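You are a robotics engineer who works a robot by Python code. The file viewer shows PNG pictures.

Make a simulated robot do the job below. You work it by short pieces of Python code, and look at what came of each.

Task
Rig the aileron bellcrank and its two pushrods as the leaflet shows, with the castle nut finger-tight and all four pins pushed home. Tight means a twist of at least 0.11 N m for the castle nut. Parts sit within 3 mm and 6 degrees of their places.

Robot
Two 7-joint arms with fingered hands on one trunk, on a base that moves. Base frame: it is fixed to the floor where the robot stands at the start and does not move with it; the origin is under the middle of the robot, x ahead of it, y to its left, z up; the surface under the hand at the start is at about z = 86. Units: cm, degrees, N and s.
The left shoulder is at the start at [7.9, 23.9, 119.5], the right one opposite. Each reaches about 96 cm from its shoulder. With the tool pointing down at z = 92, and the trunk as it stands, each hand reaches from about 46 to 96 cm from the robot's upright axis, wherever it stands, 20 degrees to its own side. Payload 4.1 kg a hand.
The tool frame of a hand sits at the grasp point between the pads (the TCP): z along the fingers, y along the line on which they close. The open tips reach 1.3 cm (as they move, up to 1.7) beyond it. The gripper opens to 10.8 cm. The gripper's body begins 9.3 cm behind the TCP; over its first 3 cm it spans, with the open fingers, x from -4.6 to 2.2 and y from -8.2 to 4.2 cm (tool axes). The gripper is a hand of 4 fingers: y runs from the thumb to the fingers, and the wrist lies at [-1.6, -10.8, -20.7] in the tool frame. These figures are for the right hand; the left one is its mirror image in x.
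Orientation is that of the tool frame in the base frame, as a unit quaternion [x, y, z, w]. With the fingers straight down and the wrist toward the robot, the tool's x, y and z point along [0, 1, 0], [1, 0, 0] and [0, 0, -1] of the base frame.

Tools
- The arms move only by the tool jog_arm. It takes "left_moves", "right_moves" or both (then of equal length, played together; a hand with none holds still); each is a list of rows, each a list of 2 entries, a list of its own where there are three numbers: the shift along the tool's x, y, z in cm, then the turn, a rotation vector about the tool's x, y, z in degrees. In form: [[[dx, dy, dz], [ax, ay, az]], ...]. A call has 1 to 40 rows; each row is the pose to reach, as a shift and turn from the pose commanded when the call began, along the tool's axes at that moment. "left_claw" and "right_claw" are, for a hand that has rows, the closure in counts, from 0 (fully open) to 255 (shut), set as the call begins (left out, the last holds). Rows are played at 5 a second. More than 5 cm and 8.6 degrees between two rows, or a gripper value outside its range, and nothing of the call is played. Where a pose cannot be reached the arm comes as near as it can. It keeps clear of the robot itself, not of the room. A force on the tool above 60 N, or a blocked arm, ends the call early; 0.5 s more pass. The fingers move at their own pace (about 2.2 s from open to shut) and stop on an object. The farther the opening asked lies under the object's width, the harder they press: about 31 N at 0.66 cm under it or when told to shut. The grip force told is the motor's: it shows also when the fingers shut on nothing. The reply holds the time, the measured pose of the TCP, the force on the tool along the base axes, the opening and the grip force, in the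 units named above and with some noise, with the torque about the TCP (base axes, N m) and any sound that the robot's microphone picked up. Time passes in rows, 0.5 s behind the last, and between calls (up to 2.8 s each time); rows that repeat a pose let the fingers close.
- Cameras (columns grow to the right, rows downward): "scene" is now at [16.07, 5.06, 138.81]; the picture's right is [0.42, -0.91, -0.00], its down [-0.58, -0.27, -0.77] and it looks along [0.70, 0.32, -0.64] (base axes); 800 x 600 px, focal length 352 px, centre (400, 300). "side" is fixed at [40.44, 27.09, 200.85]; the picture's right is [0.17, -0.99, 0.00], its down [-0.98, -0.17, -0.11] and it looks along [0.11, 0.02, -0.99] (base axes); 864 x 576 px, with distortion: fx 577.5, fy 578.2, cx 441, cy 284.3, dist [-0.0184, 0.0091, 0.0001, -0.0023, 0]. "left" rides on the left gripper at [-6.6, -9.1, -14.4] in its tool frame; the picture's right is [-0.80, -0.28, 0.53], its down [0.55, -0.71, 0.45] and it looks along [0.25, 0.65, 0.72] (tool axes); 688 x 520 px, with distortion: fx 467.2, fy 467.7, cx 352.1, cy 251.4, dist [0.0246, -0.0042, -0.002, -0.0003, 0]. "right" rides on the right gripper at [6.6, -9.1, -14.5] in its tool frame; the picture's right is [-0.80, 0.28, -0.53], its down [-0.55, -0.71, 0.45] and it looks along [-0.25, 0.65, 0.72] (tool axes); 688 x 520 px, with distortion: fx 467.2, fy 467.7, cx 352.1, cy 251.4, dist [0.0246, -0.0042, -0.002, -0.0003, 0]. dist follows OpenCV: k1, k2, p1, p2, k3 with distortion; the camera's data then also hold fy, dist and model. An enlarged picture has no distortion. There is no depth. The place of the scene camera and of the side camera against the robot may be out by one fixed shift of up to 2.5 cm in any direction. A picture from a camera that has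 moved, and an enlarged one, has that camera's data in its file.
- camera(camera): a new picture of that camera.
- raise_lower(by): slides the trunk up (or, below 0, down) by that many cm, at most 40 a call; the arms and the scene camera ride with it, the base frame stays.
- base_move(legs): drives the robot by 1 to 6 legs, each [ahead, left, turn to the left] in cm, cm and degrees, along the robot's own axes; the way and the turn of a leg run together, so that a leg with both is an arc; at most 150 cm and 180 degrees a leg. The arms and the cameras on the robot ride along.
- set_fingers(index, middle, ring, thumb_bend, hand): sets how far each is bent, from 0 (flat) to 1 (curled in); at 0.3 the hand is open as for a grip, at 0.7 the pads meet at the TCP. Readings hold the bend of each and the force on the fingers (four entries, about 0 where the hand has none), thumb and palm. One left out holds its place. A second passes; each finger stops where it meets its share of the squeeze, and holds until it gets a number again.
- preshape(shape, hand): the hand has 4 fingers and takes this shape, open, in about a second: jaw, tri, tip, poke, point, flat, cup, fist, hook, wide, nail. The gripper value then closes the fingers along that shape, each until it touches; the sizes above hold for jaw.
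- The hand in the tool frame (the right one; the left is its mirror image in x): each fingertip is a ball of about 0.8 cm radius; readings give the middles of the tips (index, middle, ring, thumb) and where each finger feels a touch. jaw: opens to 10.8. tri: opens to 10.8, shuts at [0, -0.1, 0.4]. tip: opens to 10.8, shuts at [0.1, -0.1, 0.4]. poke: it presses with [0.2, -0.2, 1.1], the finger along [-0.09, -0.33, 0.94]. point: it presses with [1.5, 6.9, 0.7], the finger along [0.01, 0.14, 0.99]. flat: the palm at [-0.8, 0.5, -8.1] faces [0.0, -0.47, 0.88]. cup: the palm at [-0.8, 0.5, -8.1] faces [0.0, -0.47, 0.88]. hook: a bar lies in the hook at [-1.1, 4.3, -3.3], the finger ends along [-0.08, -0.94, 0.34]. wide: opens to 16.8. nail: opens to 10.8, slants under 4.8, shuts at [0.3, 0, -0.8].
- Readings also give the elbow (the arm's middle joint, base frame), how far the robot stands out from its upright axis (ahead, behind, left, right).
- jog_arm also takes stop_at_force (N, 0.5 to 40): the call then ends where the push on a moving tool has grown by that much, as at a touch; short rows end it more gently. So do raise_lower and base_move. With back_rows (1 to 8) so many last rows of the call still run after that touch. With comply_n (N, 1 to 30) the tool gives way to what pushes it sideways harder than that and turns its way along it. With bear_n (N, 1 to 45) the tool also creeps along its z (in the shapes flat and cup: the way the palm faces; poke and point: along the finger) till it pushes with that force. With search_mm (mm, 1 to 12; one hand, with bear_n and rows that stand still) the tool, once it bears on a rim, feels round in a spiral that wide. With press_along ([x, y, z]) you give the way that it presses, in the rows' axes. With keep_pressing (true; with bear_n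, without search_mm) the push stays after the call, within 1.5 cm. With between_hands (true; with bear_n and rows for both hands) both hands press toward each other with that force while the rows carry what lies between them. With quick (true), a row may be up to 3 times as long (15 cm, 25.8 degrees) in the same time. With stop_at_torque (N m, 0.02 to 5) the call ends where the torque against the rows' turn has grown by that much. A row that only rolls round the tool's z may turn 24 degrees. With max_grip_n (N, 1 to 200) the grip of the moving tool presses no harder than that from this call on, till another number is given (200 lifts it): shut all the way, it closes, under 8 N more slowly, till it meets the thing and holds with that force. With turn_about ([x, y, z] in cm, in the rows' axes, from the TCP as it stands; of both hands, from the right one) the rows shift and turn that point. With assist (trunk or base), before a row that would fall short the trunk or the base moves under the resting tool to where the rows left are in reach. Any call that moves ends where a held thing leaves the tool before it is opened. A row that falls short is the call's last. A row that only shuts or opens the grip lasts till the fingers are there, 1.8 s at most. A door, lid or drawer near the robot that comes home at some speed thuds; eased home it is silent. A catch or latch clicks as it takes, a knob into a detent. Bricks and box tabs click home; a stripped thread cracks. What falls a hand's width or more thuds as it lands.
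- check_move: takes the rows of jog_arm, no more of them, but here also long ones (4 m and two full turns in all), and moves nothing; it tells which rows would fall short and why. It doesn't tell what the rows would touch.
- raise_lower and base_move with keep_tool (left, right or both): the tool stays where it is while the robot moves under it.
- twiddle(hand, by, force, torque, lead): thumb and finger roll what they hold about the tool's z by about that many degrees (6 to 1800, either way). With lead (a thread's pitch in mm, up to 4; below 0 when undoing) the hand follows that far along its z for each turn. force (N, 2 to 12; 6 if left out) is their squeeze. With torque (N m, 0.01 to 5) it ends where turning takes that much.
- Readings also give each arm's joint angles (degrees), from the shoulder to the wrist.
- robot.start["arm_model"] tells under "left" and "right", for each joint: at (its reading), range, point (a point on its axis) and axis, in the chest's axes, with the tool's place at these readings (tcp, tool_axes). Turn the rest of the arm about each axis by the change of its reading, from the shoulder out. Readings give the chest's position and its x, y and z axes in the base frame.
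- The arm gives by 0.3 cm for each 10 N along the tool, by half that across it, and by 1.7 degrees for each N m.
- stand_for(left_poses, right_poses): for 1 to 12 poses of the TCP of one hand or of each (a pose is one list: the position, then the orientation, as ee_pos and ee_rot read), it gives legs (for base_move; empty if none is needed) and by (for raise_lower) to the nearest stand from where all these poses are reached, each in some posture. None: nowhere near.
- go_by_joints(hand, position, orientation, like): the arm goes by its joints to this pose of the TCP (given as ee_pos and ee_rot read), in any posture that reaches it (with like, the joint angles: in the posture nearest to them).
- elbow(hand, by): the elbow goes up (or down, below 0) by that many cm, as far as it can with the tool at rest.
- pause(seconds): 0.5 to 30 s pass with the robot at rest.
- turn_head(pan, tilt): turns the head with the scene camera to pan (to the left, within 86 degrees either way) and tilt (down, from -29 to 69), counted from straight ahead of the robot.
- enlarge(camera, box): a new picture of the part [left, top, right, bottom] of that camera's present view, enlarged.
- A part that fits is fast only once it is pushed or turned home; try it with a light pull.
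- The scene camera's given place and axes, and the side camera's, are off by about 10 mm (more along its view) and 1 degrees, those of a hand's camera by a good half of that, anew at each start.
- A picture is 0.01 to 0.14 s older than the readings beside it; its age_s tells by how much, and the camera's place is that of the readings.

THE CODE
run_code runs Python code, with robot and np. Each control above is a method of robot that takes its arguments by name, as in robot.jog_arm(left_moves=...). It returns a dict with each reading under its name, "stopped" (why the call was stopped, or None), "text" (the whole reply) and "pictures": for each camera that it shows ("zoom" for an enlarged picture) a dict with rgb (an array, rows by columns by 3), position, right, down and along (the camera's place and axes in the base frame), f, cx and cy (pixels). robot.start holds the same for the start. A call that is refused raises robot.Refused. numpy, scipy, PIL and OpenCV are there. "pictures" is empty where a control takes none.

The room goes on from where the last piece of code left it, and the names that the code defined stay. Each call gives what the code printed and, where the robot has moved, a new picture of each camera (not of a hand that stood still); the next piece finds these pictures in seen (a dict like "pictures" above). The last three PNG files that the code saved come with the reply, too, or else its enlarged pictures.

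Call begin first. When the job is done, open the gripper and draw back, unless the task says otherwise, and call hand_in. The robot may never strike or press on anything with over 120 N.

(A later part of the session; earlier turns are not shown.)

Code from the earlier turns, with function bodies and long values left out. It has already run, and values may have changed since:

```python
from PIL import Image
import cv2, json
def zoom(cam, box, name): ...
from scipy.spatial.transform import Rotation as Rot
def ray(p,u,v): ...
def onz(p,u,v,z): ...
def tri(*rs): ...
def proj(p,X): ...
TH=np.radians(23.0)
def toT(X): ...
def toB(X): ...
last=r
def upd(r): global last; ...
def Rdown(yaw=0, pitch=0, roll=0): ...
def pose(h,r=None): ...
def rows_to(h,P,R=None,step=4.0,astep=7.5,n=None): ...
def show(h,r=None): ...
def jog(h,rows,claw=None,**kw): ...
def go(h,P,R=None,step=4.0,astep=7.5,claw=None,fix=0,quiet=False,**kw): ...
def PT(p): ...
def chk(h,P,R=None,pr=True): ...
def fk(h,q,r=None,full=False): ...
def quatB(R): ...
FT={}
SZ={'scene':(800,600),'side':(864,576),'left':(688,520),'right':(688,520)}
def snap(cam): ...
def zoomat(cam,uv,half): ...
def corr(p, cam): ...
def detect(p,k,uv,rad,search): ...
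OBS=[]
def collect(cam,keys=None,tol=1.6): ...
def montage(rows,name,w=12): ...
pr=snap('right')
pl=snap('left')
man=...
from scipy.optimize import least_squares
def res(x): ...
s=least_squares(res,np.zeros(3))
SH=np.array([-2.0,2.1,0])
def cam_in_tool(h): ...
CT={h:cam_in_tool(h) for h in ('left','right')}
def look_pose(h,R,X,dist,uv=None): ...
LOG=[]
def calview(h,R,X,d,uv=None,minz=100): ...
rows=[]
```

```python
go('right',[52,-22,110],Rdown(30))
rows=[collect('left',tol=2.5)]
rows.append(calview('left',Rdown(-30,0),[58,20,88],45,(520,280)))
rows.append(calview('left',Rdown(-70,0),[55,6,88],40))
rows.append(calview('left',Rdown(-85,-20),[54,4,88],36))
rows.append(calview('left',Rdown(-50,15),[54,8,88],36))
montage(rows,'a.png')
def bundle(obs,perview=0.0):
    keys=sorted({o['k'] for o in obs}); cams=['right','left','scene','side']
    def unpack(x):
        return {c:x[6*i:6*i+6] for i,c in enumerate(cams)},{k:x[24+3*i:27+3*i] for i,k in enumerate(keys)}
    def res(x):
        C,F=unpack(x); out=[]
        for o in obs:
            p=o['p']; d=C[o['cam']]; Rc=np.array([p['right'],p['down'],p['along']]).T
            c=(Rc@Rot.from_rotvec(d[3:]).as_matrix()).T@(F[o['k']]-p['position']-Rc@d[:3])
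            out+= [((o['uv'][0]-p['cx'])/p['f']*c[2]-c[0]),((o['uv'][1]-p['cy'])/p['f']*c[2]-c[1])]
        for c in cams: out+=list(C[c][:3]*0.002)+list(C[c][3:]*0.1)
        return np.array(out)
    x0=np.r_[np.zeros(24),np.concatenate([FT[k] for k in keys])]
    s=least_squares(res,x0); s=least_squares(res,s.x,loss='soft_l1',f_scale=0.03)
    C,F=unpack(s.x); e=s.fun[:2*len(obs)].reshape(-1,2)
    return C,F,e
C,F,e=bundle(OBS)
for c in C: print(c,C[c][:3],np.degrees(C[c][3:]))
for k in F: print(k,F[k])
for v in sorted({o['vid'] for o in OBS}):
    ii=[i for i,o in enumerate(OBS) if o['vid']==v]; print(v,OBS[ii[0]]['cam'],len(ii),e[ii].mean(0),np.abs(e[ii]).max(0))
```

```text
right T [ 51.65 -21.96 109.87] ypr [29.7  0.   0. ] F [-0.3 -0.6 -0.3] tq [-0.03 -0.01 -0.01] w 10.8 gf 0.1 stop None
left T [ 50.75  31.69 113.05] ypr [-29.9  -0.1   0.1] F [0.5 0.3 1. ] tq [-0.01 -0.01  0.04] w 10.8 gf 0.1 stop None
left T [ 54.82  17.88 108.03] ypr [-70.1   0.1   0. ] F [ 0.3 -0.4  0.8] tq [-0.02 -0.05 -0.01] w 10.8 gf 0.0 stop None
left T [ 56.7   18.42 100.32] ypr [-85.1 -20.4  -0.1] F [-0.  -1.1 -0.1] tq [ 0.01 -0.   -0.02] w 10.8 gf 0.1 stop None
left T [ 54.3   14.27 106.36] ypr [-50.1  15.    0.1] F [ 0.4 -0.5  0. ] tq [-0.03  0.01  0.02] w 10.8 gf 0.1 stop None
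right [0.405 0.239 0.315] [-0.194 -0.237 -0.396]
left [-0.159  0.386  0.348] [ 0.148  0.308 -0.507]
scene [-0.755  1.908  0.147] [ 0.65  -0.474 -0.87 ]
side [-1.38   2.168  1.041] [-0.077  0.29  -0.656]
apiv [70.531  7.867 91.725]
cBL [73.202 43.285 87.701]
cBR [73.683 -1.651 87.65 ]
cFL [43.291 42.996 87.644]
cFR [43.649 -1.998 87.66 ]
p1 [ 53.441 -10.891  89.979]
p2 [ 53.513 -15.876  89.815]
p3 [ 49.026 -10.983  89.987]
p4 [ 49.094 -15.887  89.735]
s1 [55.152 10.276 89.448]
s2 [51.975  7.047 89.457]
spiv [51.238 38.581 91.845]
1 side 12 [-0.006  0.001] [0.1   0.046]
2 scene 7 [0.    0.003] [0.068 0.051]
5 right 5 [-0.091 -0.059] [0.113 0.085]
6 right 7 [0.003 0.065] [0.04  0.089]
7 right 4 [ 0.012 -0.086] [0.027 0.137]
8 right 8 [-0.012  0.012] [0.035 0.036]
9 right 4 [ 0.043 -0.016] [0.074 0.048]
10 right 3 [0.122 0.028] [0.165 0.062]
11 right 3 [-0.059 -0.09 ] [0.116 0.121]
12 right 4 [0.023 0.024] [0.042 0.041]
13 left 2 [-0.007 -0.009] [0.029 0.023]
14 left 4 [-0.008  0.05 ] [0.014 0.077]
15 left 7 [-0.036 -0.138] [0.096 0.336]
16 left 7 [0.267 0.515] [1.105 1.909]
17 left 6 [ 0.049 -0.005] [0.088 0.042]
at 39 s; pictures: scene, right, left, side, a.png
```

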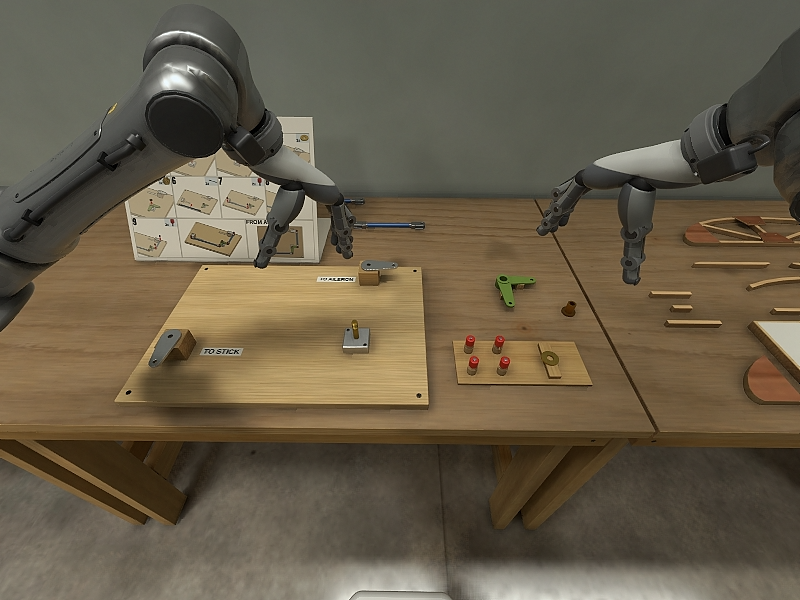

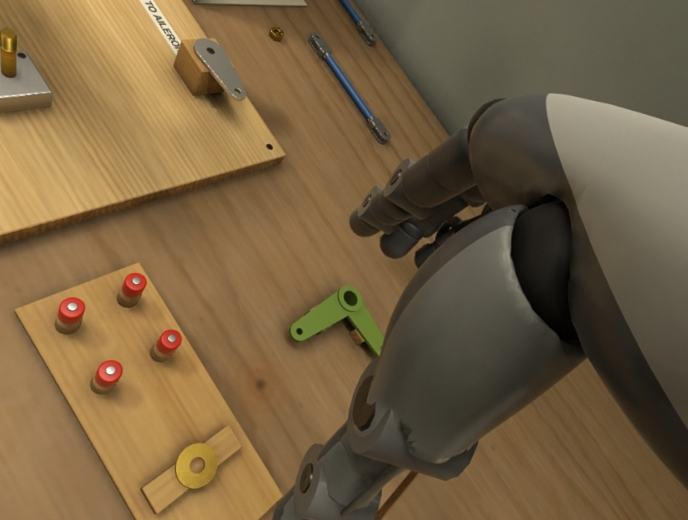

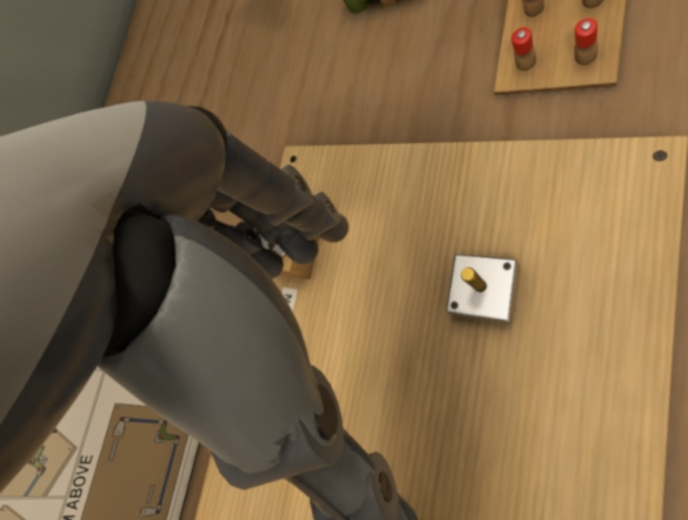

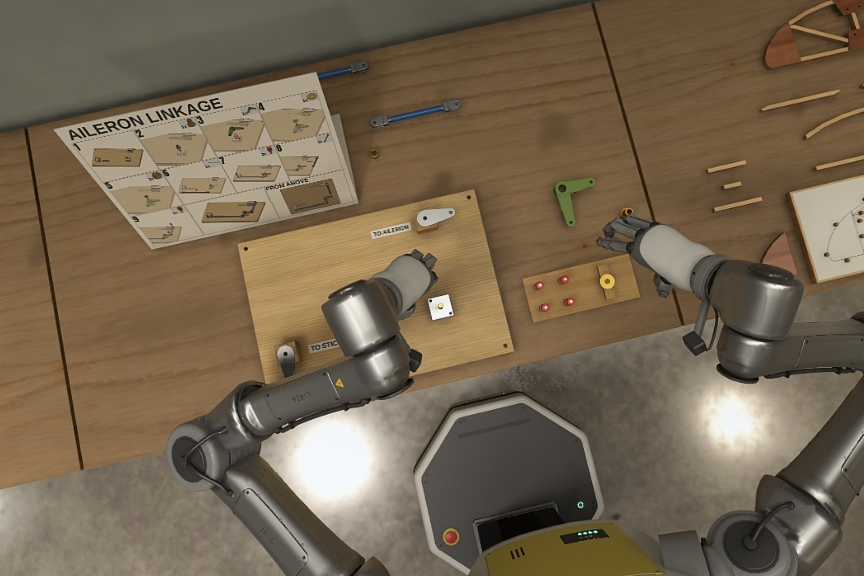

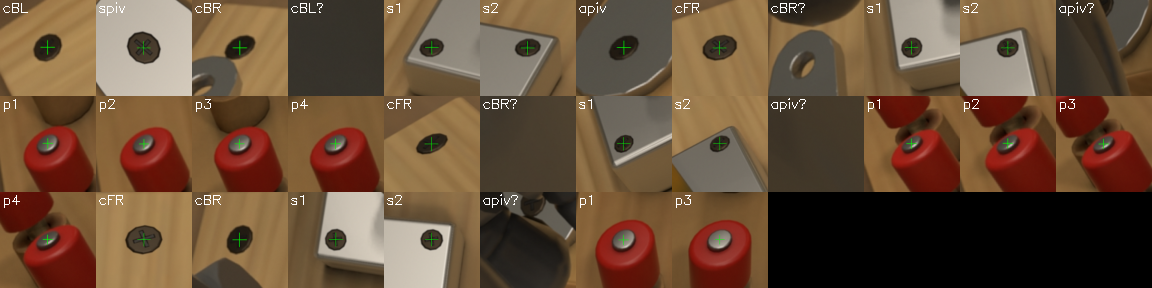

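```python
OBS=[o for o in OBS if not(o['vid']==16 and o['k'] in('p2','p4'))]
def bundle(obs,sp=0.1,sr=0.1,so=0.015):
    keys=sorted({o['k'] for o in obs}); cams=['right','left','scene','side']; vids=sorted({o['vid'] for o in obs if o['cam']!='side'})
    nk=24+3*len(keys)
    Rc=np.array([np.array([o['p']['right'],o['p']['down'],o['p']['along']]).T for o in obs]); Pc=np.array([o['p']['position'] for o in obs])
    xy=np.array([[(o['uv'][0]-o['p']['cx'])/o['p']['f'],(o['uv'][1]-o['p']['cy'])/o['p']['f']] for o in obs])
    ci=np.array([cams.index(o['cam']) for o in obs]); ki=np.array([keys.index(o['k']) for o in obs]); vi=np.array([vids.index(o['vid']) if o['vid'] in vids else -1 for o in obs])
    w=np.array([0.4 if o['k'][0]=='p' else 1 for o in obs])
    def res(x):
        C=x[:24].reshape(4,6)[ci]; F=x[24:nk].reshape(-1,3)[ki]; V=np.vstack([x[nk:].reshape(-1,6),np.zeros(6)])[vi]
        R=Rot.from_rotvec(V[:,3:]).as_matrix()@Rc@Rot.from_rotvec(C[:,3:]).as_matrix()
        P=Pc+np.einsum('nij,nj->ni',Rc,C[:,:3])+V[:,:3]
        c=np.einsum('nji,nj->ni',R,F-P)
        e=(xy*c[:,2:]-c[:,:2])*w[:,None]/so
        Vv=x[nk:].reshape(-1,6); Cc=x[:24].reshape(4,6)
        return np.r_[e.ravel(),(Vv[:,:3]/sp).ravel(),(Vv[:,3:]/np.radians(sr)).ravel(),(Cc[:2,:3]/0.5).ravel(),(Cc[2:,:3]/3).ravel(),(Cc[:,3:]/0.02).ravel()]
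    x0=np.r_[np.zeros(24),np.concatenate([FT[k] for k in keys]),np.zeros(6*len(vids))]
    s=least_squares(res,x0); s=least_squares(res,s.x,loss='soft_l1',f_scale=2); x=s.x
    return {c:x[6*i:6*i+6] for i,c in enumerate(cams)},{k:x[24+3*i:27+3*i] for i,k in enumerate(keys)},dict(zip(vids,x[nk:].reshape(-1,6))),s.fun[:2*len(obs)].reshape(-1,2)*so/w[:,None]
C,F,V,e=bundle(OBS)
for c in C: print(c,C[c][:3],np.degrees(C[c][3:]))
for k in F: print(k,F[k])
lv=[7,8,9,10,11,12,14,15,16,17]
for v in sorted({o['vid'] for o in OBS}):
    ii=[i for i,o in enumerate(OBS) if o['vid']==v]; ex=''
    if v in lv:
        h,Pm,Rm,c,Rc=LOG[lv.index(v)]; ex=Pm+Rm@np.array([6.6 if h=='right' else -6.6,-9.1,-14.45])-c
    print(v,OBS[ii[0]]['cam'],len(ii),np.abs(e[ii]).max(0),V.get(v,np.zeros(6))[:3],np.degrees(V.get(v,np.zeros(6))[3:]),ex)
```

```text
right [0.566 0.159 0.283] [-0.278 -0.39  -0.239]
left [-0.215  0.176  0.228] [-0.019  0.256 -0.325]
scene [-0.81   1.867  0.099] [ 0.692 -0.436 -0.894]
side [-0.904  1.702  0.892] [-0.307  0.042 -0.583]
apiv [70.566  7.814 91.814]
cBL [73.28  43.358 87.746]
cBR [73.649 -1.659 87.802]
cFL [43.264 43.102 87.733]
cFR [43.653 -1.916 87.813]
p1 [ 53.432 -10.829  90.126]
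p2 [ 53.471 -15.825  90.137]
p3 [ 49.028 -10.865  90.129]
p4 [ 49.071 -15.864  90.137]
s1 [55.147 10.283 89.608]
s2 [51.973  7.057 89.611]
spiv [51.307 38.667 91.779]
1 side 12 [0.01  0.007] [0. 0. 0.] [0. 0. 0.] 
2 scene 7 [0.005 0.003] [-0.001  0.001 -0.001] [-0.002 -0.005  0.007] 
5 right 5 [0.005 0.004] [ 0.007 -0.072  0.031] [-0.057 -0.037 -0.013] 
6 right 7 [0.004 0.003] [0.017 0.079 0.027] [ 0.027 -0.005  0.05 ] 
7 right 4 [0.002 0.005] [ 0.027 -0.049 -0.042] [-0.027 -0.03  -0.02 ] [-0.103 -0.006  0.126]
8 right 8 [0.004 0.004] [-0.026  0.071  0.009] [ 0.039  0.004 -0.018] [-0.141  0.21   0.061]
9 right 4 [0.002 0.001] [ 0.005 -0.011 -0.001] [-0.001  0.008  0.048] [-0.059 -0.014  0.093]
10 right 3 [0.008 0.008] [-0.096  0.007  0.039] [ 0.004  0.057 -0.019] [-0.105  0.041  0.218]
11 right 3 [0.002 0.002] [ 0.047 -0.079 -0.051] [-0.039  0.006 -0.036] [ 0.156 -0.078 -0.089]
12 right 4 [0.003 0.002] [-0.001  0.014 -0.001] [ 0.019 -0.001 -0.   ] [ 0.073 -0.078  0.032]
13 left 2 [0.001 0.003] [-0.031  0.017  0.047] [ 0.017 -0.022 -0.016] 
14 left 4 [0.001 0.006] [ 0.033 -0.076  0.019] [-0.067  0.027  0.037] [ 0.152 -0.183 -0.102]
15 left 7 [0.003 0.012] [ 0.001  0.064 -0.01 ] [0.044 0.029 0.025] [0.077 0.005 0.002]
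16 left 5 [0.013 0.002] [-0.028  0.003  0.019] [-0.014 -0.004  0.006] [-0.141 -0.007  0.055]
17 left 6 [0.004 0.004] [ 0.039  0.027 -0.09 ] [ 0.024 -0.035 -0.064] [ 0.104  0.057 -0.067]
at 39 s; pictures: none, as the robot has not moved
```

```python
CAL=dict(C); FT={k:v.copy() for k,v in F.items()}
ang=np.arctan2(*(FT['cBR']-FT['cFR']+FT['cBL']-FT['cFL'])[[1,0]]); print(np.degrees(ang))
Q=Rot.from_euler('z',-ang).as_matrix()
TH+=ang; RT=Rot.from_euler('z',TH).as_matrix()
for k in FT: FT[k]=Q@FT[k]
for o in OBS:
    for a in ('position','right','down','along'): o['p'][a]=Q@o['p'][a]
for k in FT: print(k,FT[k])
FIXK=['cFR','cBR','cBL','cFL','s1','s2','apiv','spiv']
VF={}
def vfix(p,V):
    q=dict(p); R=Rot.from_rotvec(V[3:]).as_matrix(); q['position']=p['position']+V[:3]
    for a in ('right','down','along'): q[a]=R@p[a]
    return q
def fixview(cam,keys=None,pr=True):
    n=len(OBS); tiles=collect(cam,keys or FIXK,tol=0.5); ob=OBS[n:]; del OBS[n:]
    def res(V):
        out=[]
        for o in ob:
            p=vfix(corr(o['p'],cam),V); d=FT[o['k']]-p['position']; z=d@p['along']
            out+=[((o['uv'][0]-p['cx'])/p['f']*z-d@p['right'])/0.012,((o['uv'][1]-p['cy'])/p['f']*z-d@p['down'])/0.012]
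        return np.r_[out,V[:3]/0.08,V[3:]/np.radians(0.08)]
    s=least_squares(res,np.zeros(6),loss='soft_l1',f_scale=2)
    VF[cam]=(s.x,snap(cam)['position'])
    if pr: print('fix',cam,[o['k'] for o in ob],s.x[:3].round(3),np.degrees(s.x[3:]).round(3),'maxres',np.abs(s.fun[:2*len(ob)]*0.012).max() if ob else None)
    return s.x
def cc(p,cam):
    q=corr(p,cam)
    if cam in VF and np.linalg.norm(VF[cam][1]-p['position'])<0.06: q=vfix(q,VF[cam][0])
    q['cam']=cam
    return q
def view(cam,X,size=6.0):
    # corrected enlarged picture, 'size' cm high at X
    b=cc(snap(cam),cam); dep=(np.array(X)-b['position'])@b['along']; uv=proj(b,X)
    H=SZ[cam][1]; half=min(H/2,max(H/16,size/2*b['f']/dep))
    z=cc(zoomat(cam,uv,half),cam); z['X']=np.array(X,float); z['size']=size
    return crop(z,X,size)
def crop(z,X,size,N=600):
    # re-sample about X to N x N px, with matching camera data (pixel centres at +0.5)
    dep=(np.array(X)-z['position'])@z['along']; uv=proj(z,X); s=N/(size*z['f']/dep)
    M=np.array([[s,0,N/2-s*uv[0]+0.5*s-0.5],[0,s,N/2-s*uv[1]+0.5*s-0.5]])
    q=dict(z); q['rgb']=cv2.warpAffine(z['rgb'],M,(N,N),flags=cv2.INTER_CUBIC)
    q['f']=z['f']*s; q['cx']=N/2+s*(z['cx']-uv[0]); q['cy']=N/2+s*(z['cy']-uv[1]); return q
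def bright(im,g=0.7):
    return (255*(im/255.)**g).astype(np.uint8)
def draw(p,circles=(),lines=(),pts=(),g=0.75):
    im=bright(p['rgb'],g).copy()
    f=lambda X:tuple(int(round((v-0.5)*16)) for v in proj(p,X))
    for c in circles:
        X,r=c[0],c[1]; col=c[2] if len(c)>2 else (0,255,255)
        for t in np.linspace(0,2*np.pi,36,endpoint=False):
            cv2.circle(im,f(np.array(X)+r*np.array([np.cos(t),np.sin(t),0])),14,col,-1,cv2.LINE_AA,4)
    for l in lines: cv2.line(im,f(l[0]),f(l[1]),l[2] if len(l)>2 else (255,0,255),1,cv2.LINE_AA,4)
    for X in pts:
        u=proj(p,X); cv2.drawMarker(im,(int(u[0]),int(u[1])),(255,0,255),cv2.MARKER_CROSS,10,1)
    return im
def save(name,*ims,w=3):
    ims=[i if isinstance(i,np.ndarray) else bright(i['rgb'],0.75) for i in ims]
    if len(ims)>w:
        while len(ims)%w: ims.append(np.zeros_like(ims[0]))
    Image.fromarray(np.vstack([np.hstack(ims[i:i+w]) for i in range(0,len(ims),w)])).save(name)
STUD=(FT['s1']+FT['s2'])/2; print(STUD)
fixview('scene'); fixview('left'); fixview('right',FIXK+['p1','p2','p3','p4'])
vs=[view(c,STUD+[0,0,2.3],7) for c in ('scene','left','side')]
save('a.png',*[draw(v,[(STUD,0.45),(STUD+[0,0,4.2],0.45)]) for v in vs])
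BUSH=np.array([63.3,-32.5,87.5])
vb=[view(c,BUSH,7) for c in ('scene','side')]
save('b.png',*vb)
```

```text
0.4896314226239392
apiv [70.63   7.211 91.814]
cBL [73.648 42.73  87.746]
cBR [73.632 -2.289 87.802]
cFL [43.631 42.731 87.733]
cFR [43.635 -2.289 87.813]
p1 [ 53.338 -11.285  90.126]
p2 [ 53.333 -16.282  90.137]
p3 [ 48.934 -11.284  90.129]
p4 [ 48.934 -16.283  90.137]
s1 [55.232  9.811 89.608]
s2 [52.032  6.613 89.611]
spiv [51.636 38.228 91.779]
[53.632  8.212 89.61 ]
fix scene ['cFR', 'cBR', 'cBL', 's1', 's2', 'spiv'] [0.002 0.006 0.018] [ 0.001  0.009 -0.001] maxres 0.0033676115937453233
fix left ['cFR', 'cBR', 's1', 's2'] [ 0.042  0.029 -0.083] [ 0.024 -0.028 -0.067] maxres 0.005991069287557549
fix right ['cBR', 's1', 'apiv', 'p1', 'p2', 'p3', 'p4'] [0.017 0.09  0.001] [ 0.072 -0.031  0.033] maxres 0.006065380376668372
at 39 s; pictures: a.png, b.png
```

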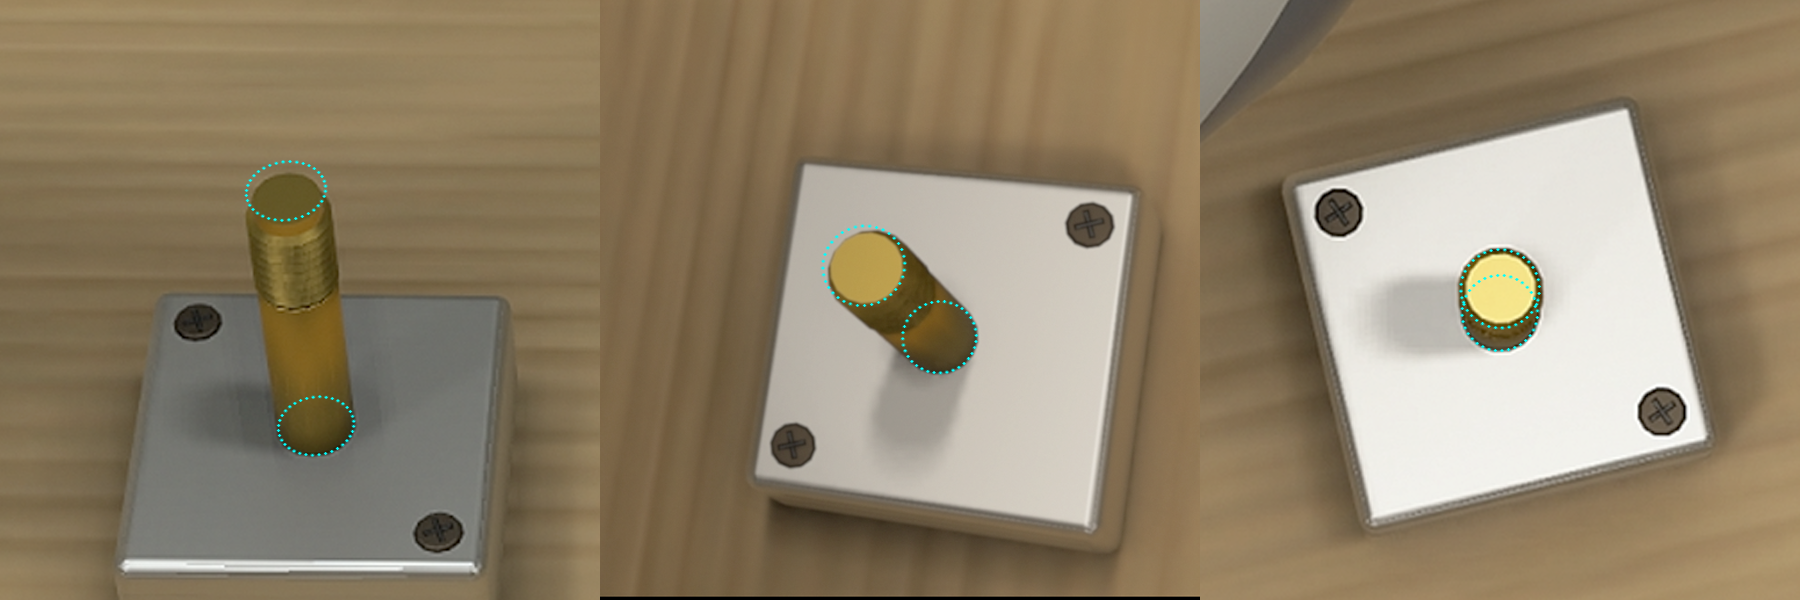

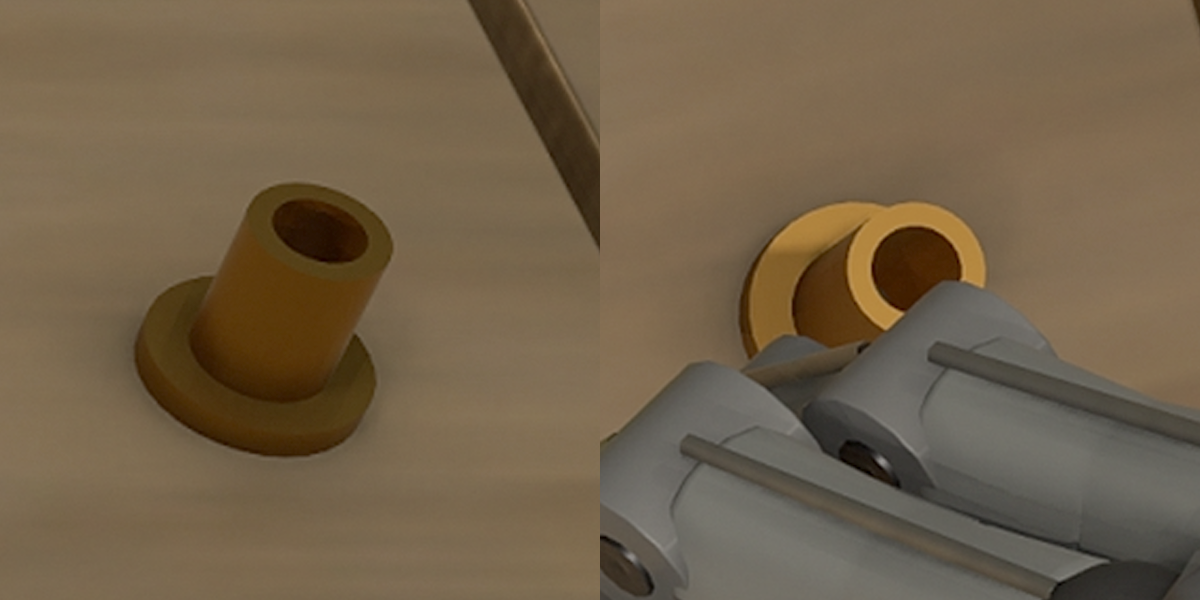

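```python
def T2(*a):
    X,e=tri(*[ray(a[i],*a[i+1]) for i in range(0,len(a),2)]); print(X.round(3),np.round(e,3)); return X
STOP=T2(vs[0],(287,198),vs[1],(266,268),vs[2],(301,288))
BUSH=T2(vb[0],(320,231),vb[1],(316.5,270))
go('left',[48,52,112],Rdown(-30))
go('right',[50,-42,112],Rdown(30))
fixview('scene')
def two(X,size): return [view(c,X,size) for c in ('scene','side')]
vb=two(BUSH-[0,0,1.2],6)
vw=two([50.9,-25,87.5],6)
vh=two([69.5,-23,88],12)
b0=BUSH.copy()
save('a.png',*[draw(v,[(b0,.8),(b0,.5),(b0-[0,0,2.4],1.3),(b0-[0,0,2.8],1.3),(b0-[0,0,2.4],.8)]) for v in vb]); save('b.png',*vw); save('c.png',*vh)
```

```text
[53.639  8.207 93.678] [0.007 0.005 0.01 ]
[ 63.439 -32.417  88.5  ] [0.015 0.015]
left T [ 47.97  52.09 112.05] ypr [-30.5  -0.2  -0.3] F [ 1.  -0.4 -0.7] tq [0.   0.   0.03] w 10.75 gf 0.1 stop None
right T [ 50.22 -41.98 111.75] ypr [29.9  0.1 -0.1] F [-0.4  0.1 -0.6] tq [-0.05  0.03  0.03] w 10.8 gf 0.0 stop None
fix scene ['cFR', 'cBR', 'cBL', 's1', 's2', 'spiv'] [-0.014 -0.002  0.009] [ 0.003  0.    -0.001] maxres 0.002063230892288992
at 44 s; pictures: scene, right, left, side, a.png, b.png, c.png
```

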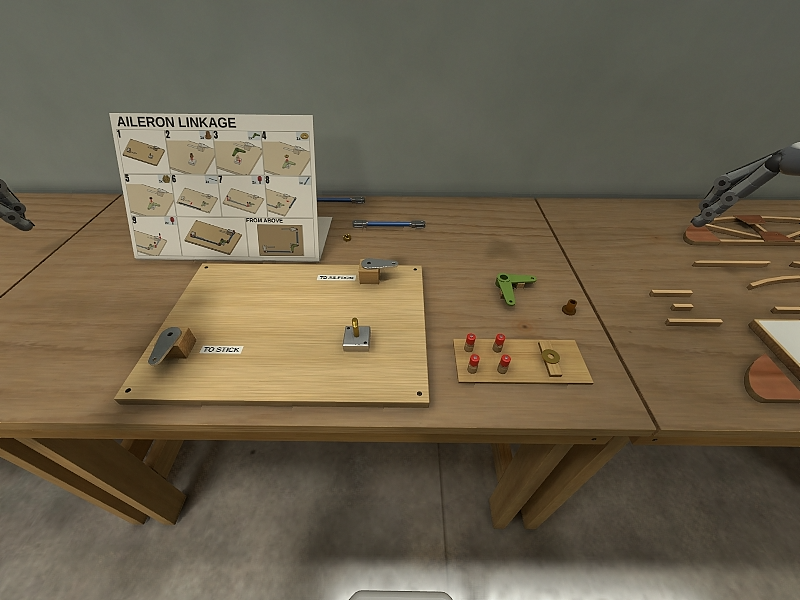

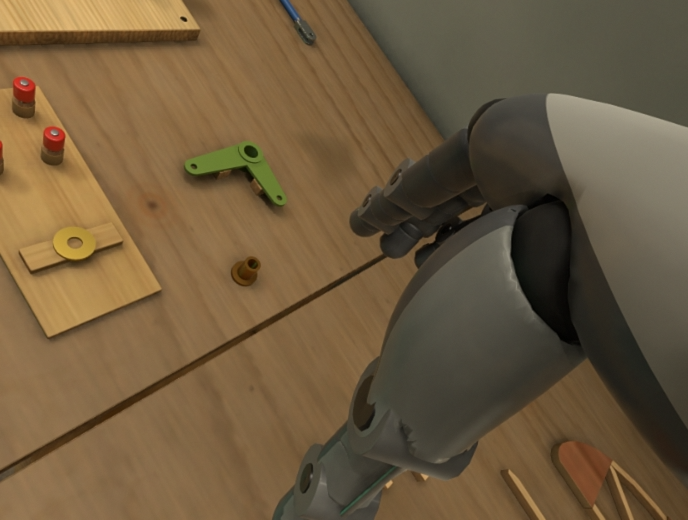

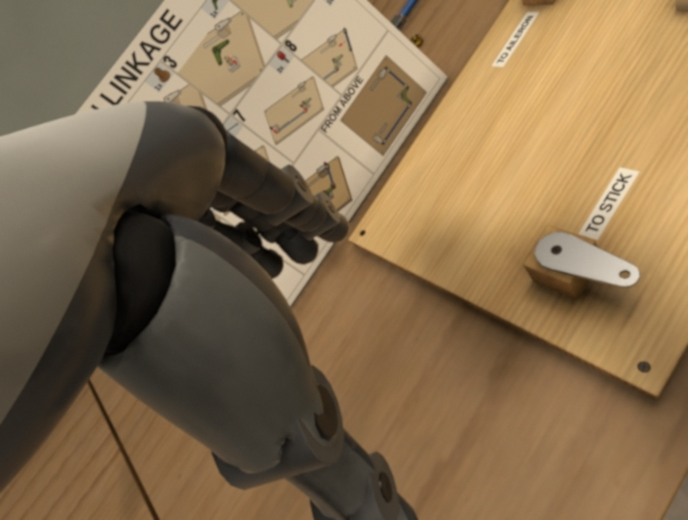

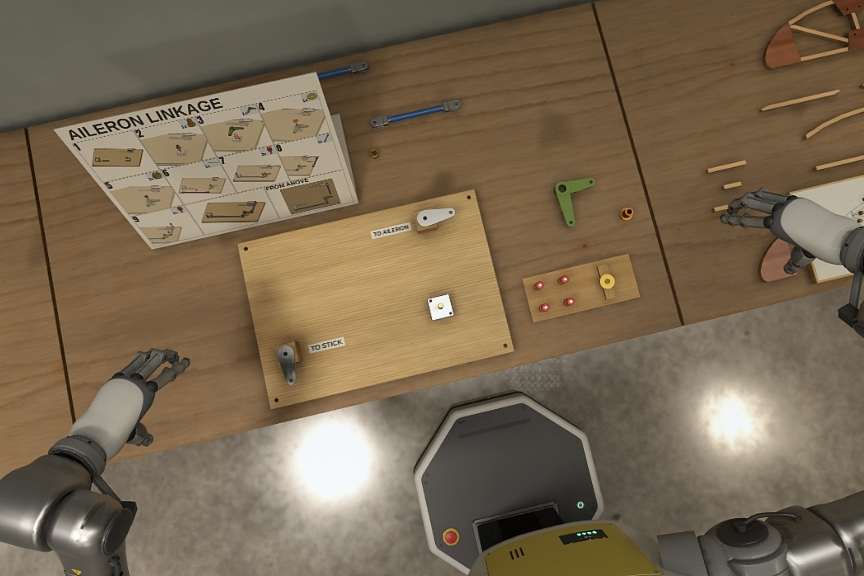

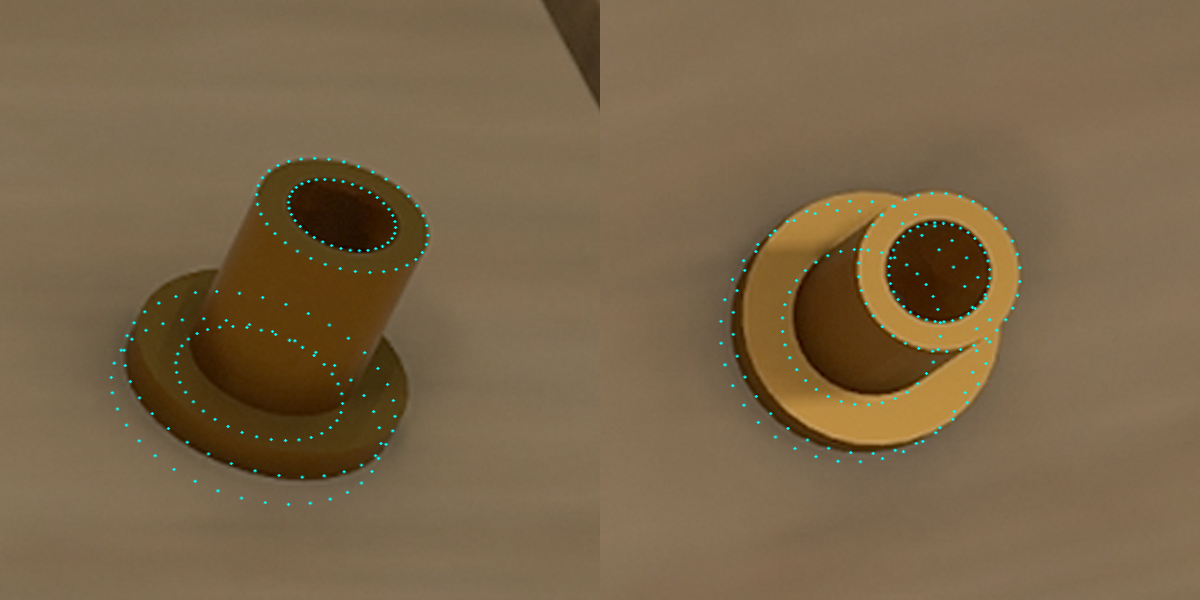

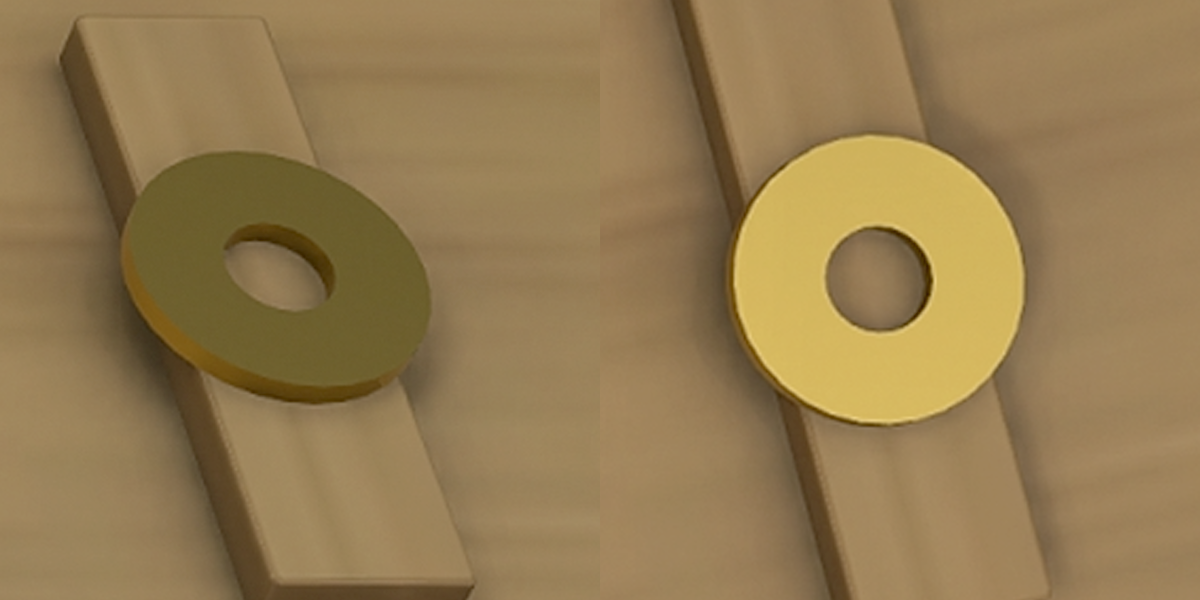

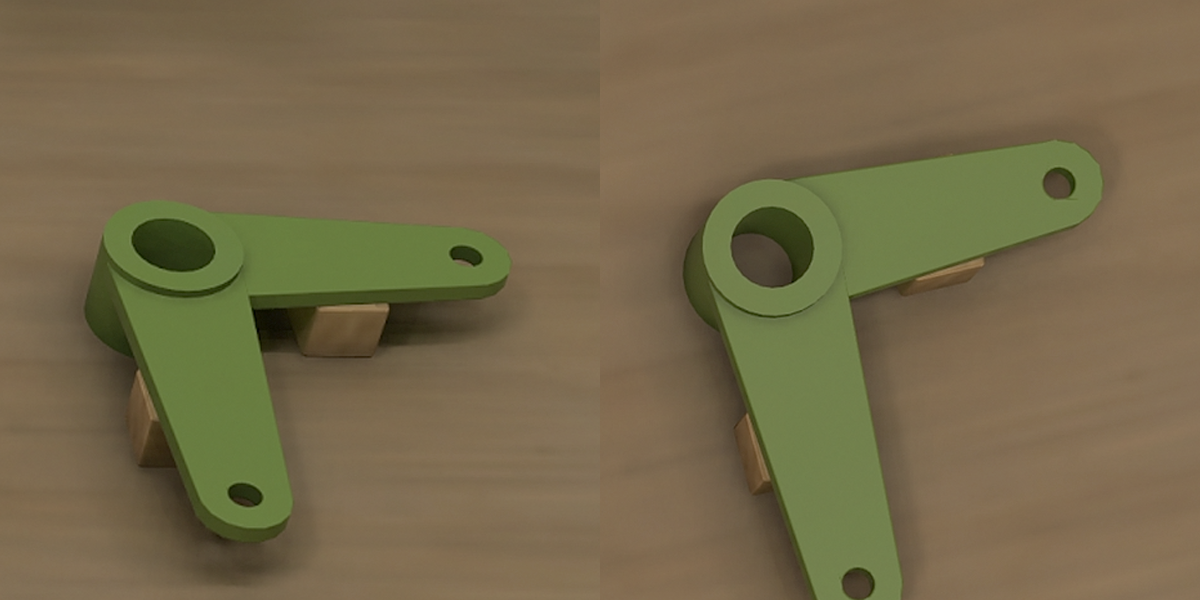

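```python
WASH=T2(vw[0],(279,267),vw[1],(278.5,279))
HUB=T2(vh[0],(173.5,244),vh[1],(172.5,247))
HR=T2(vh[0],(466,256),vh[1],(459,183.5))
HF=T2(vh[0],(245.5,494.5),vh[1],(258,583.5))
print(HR-HUB,HF-HUB)
va=two([70.6,2.6,91.8],5); vk=two([46.6,38.2,91.8],5)
save('a.png',*va,*vk,w=2)
vn=two([87.3,14,87],4); vl=two([106,12.5,87],6)
save('b.png',*vn,*vl,w=2)
v1=two([94,12,87],6); v2=two([94,-4,87],6)
save('c.png',*v1,*v2,w=2)
```

```text
[ 51.138 -24.788  87.719] [0.009 0.009]
[ 71.116 -20.783  88.051] [0.006 0.006]
[ 71.112 -26.779  87.815] [0.008 0.008]
[ 64.134 -20.79   87.803] [0.01 0.01]
[-0.004 -5.996 -0.236] [-6.982 -0.007 -0.247]
at 44 s; pictures: a.png, b.png, c.png
```

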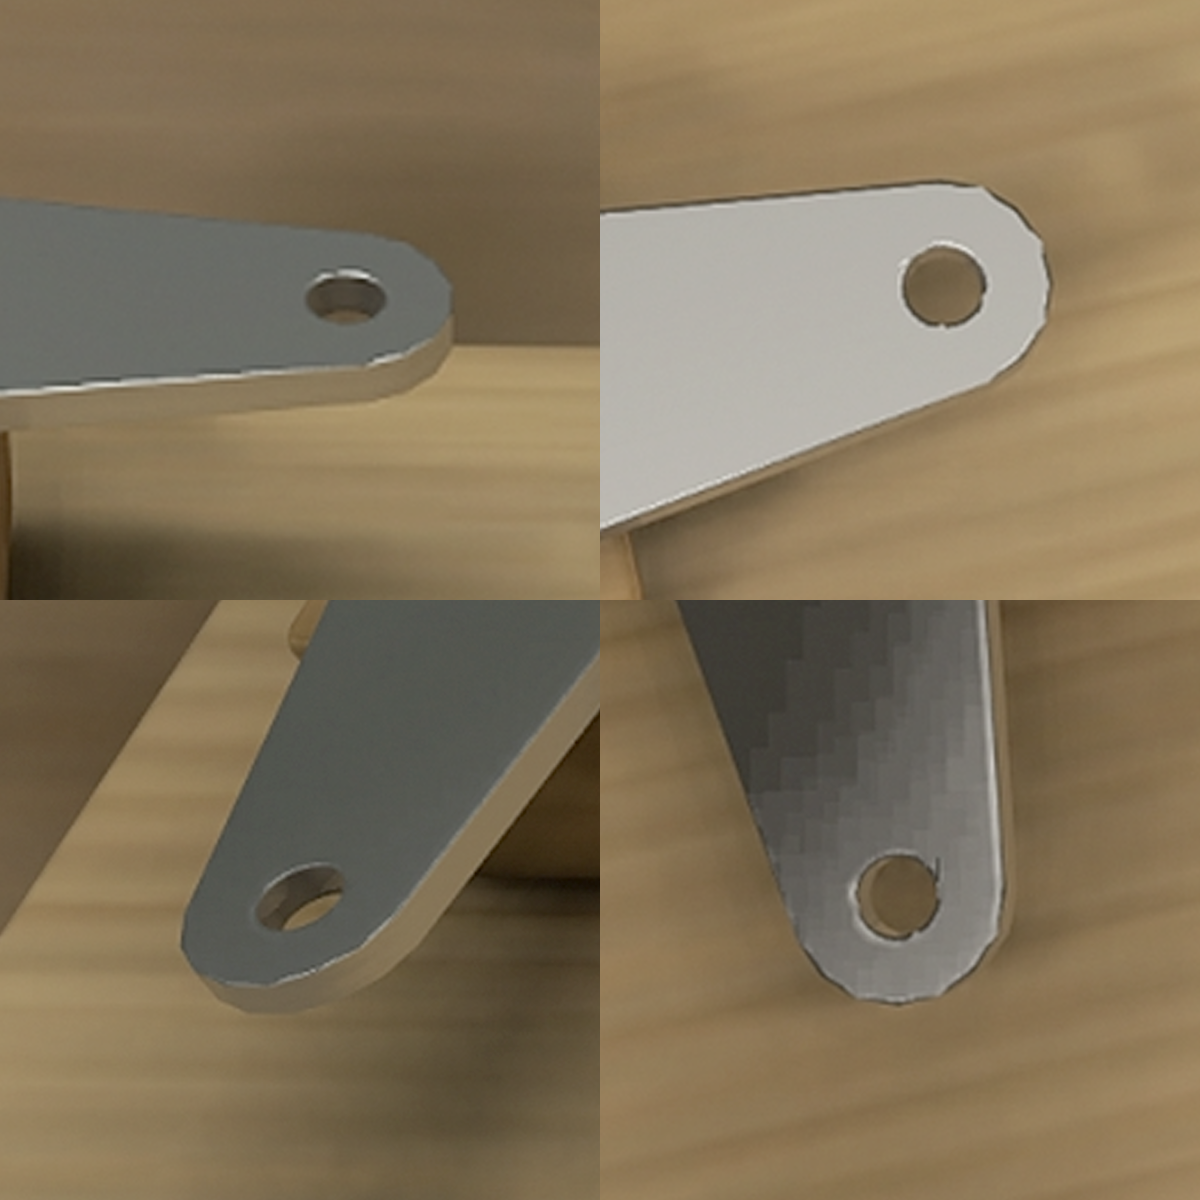

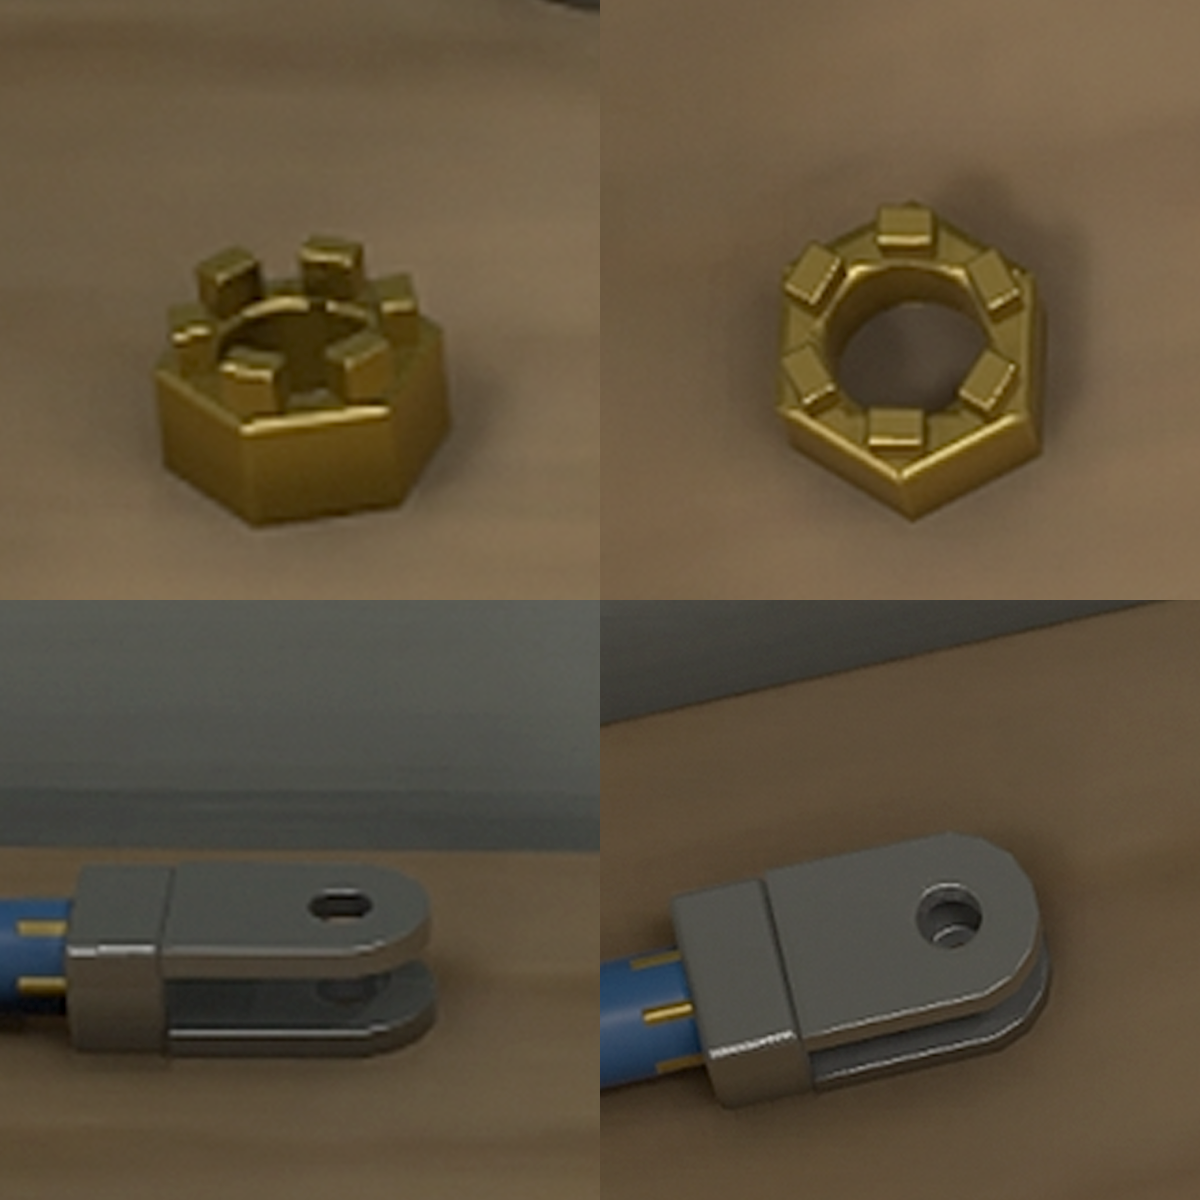

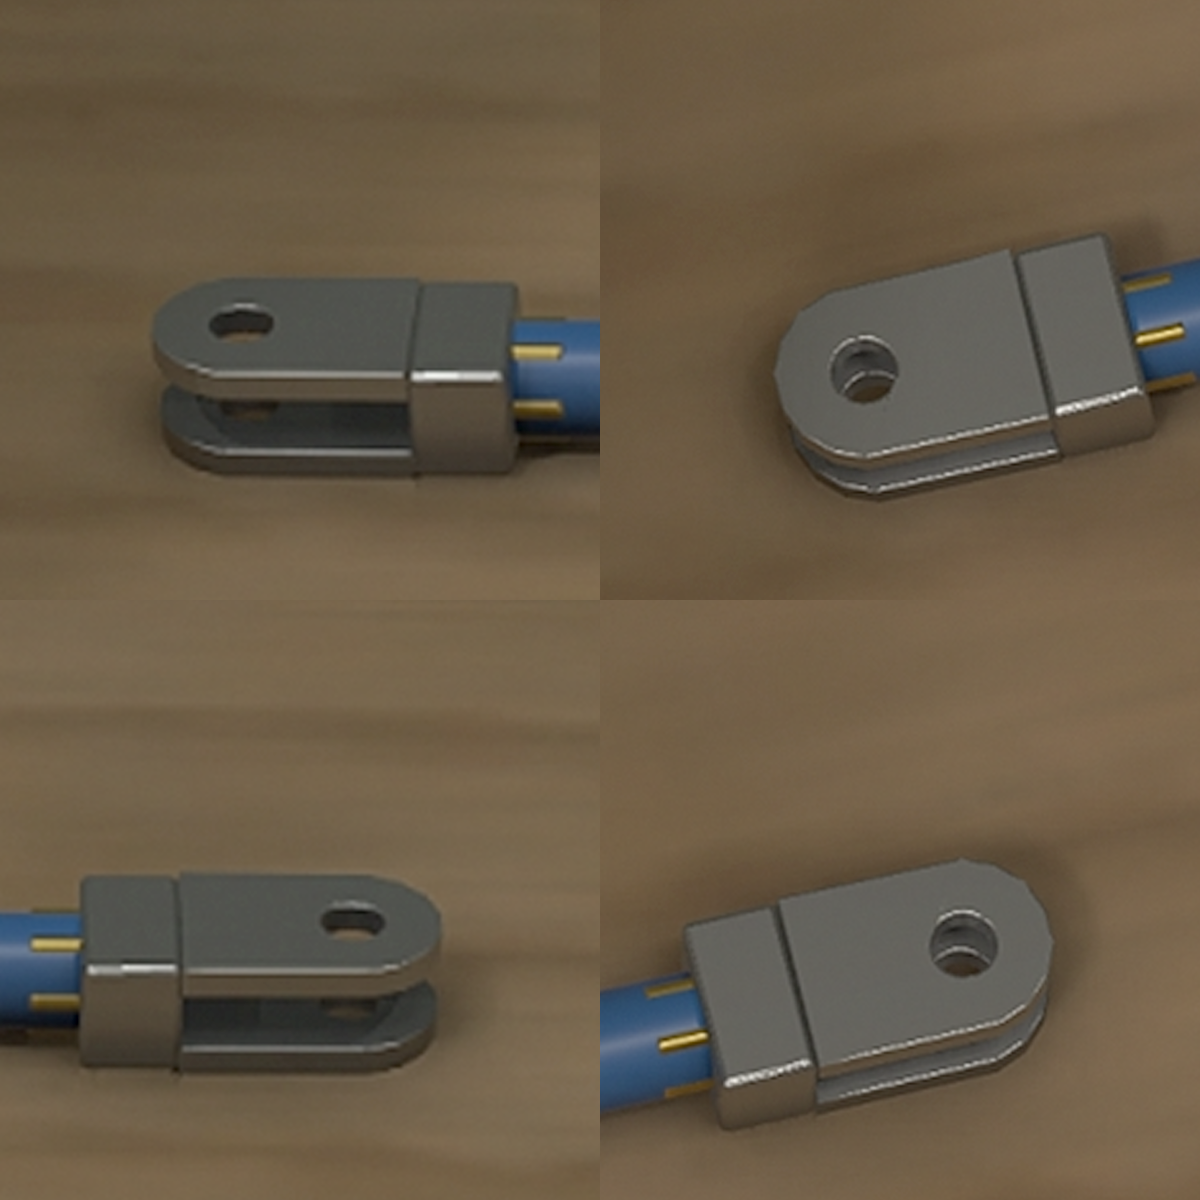

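```python
AH=T2(va[0],(345.5,297),va[1],(343,284))
SK=T2(vk[0],(302,297),vk[1],(296,297))
NUT=T2(vn[0],(291,307),vn[1],(301,327))
LR=T2(vl[0],(340,304),vl[1],(348,314))
SL=T2(v1[0],(241,321),v1[1],(264,369))
SR=T2(v2[0],(353,318),v2[1],(363,343))
# clevis side heights
for v,X,col,rowsv in ((v1[0],SL,300,(372,400,447,474)),(va[0],AH,345,(364,400))):
    for y in rowsv:
        o,d=ray(v,col,y); w=1.0 if X is SL else 0.92
        print(y,(o+d*(X[0]-w-o[0])/d[0]))
def tips(h): return np.array(last[h+'_fingertips'])
r=upd(robot.preshape(shape='tip',hand='right')); print(tips('right'),r['right_bend'])
for cl in (120,160,180,200,215,230,255):
    r=jog('right',[[[0,0,0],[0,0,0]]]*3,cl); print(cl,r['right_grip_width'],r['right_grasp_force'],tips('right').tolist(),r['right_bend'])
r=jog('right',[[[0,0,0],[0,0,0]]]*3,190)
```

```text
[70.641  2.221 91.806] [0.001 0.001]
[46.634 38.221 91.791] [0.01 0.01]
[87.07  14.027 87.103] [0.002 0.002]
[105.654  12.061  87.152] [0.001 0.001]
[93.29  12.503 87.199] [0.003 0.003]
[93.316 -4.488 87.228] [0.006 0.006]
372 [92.29  11.821 87.252]
400 [92.29  11.846 86.932]
447 [92.29  11.888 86.392]
474 [92.29  11.912 86.08 ]
364 [69.721  2.206 91.835]
400 [69.721  2.208 91.453]
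[[ 0.01  6.12  0.29]
 [-1.06 -0.33 -4.91]
 [-2.72 -0.79 -5.66]
 [-0.7  -6.09  0.21]] [0.3, 0.92, 0.93, 0.31]
120 5.75 0.2 [[-0.03, 3.63, 0.46], [-0.99, -0.3, -5.05], [-2.72, -0.84, -5.98], [-0.37, -3.75, 0.22]] [0.49, 0.93, 0.95, 0.48]
160 3.9 0.1 [[0.07, 2.84, 0.49], [-1.0, -0.43, -5.1], [-2.72, -0.84, -5.98], [-0.24, -2.82, 0.28]] [0.54, 0.93, 0.95, 0.55]
180 3.01 0.1 [[-0.05, 2.33, 0.38], [-1.0, -0.43, -5.1], [-2.72, -0.84, -5.98], [-0.08, -2.41, 0.25]] [0.58, 0.93, 0.95, 0.58]
200 2.23 0.1 [[-0.01, 1.84, 0.4], [-1.0, -0.43, -5.1], [-2.72, -0.84, -5.98], [-0.1, -1.88, 0.29]] [0.62, 0.93, 0.95, 0.62]
215 1.41 0.2 [[0.03, 1.49, 0.45], [-1.0, -0.43, -5.1], [-2.72, -0.84, -5.98], [-0.09, -1.55, 0.25]] [0.64, 0.93, 0.95, 0.65]
230 1.0 0.1 [[0.05, 1.24, 0.44], [-1.0, -0.43, -5.1], [-2.72, -0.84, -5.98], [0.0, -1.38, 0.31]] [0.66, 0.93, 0.95, 0.66]
255 0.01 31.4 [[0.19, 0.31, 0.46], [-0.93, -0.36, -5.83], [-2.7, -0.68, -6.65], [0.21, -0.53, 0.18]] [0.7, 0.97, 0.99, 0.72]
at 56 s; pictures: scene, right, side
```

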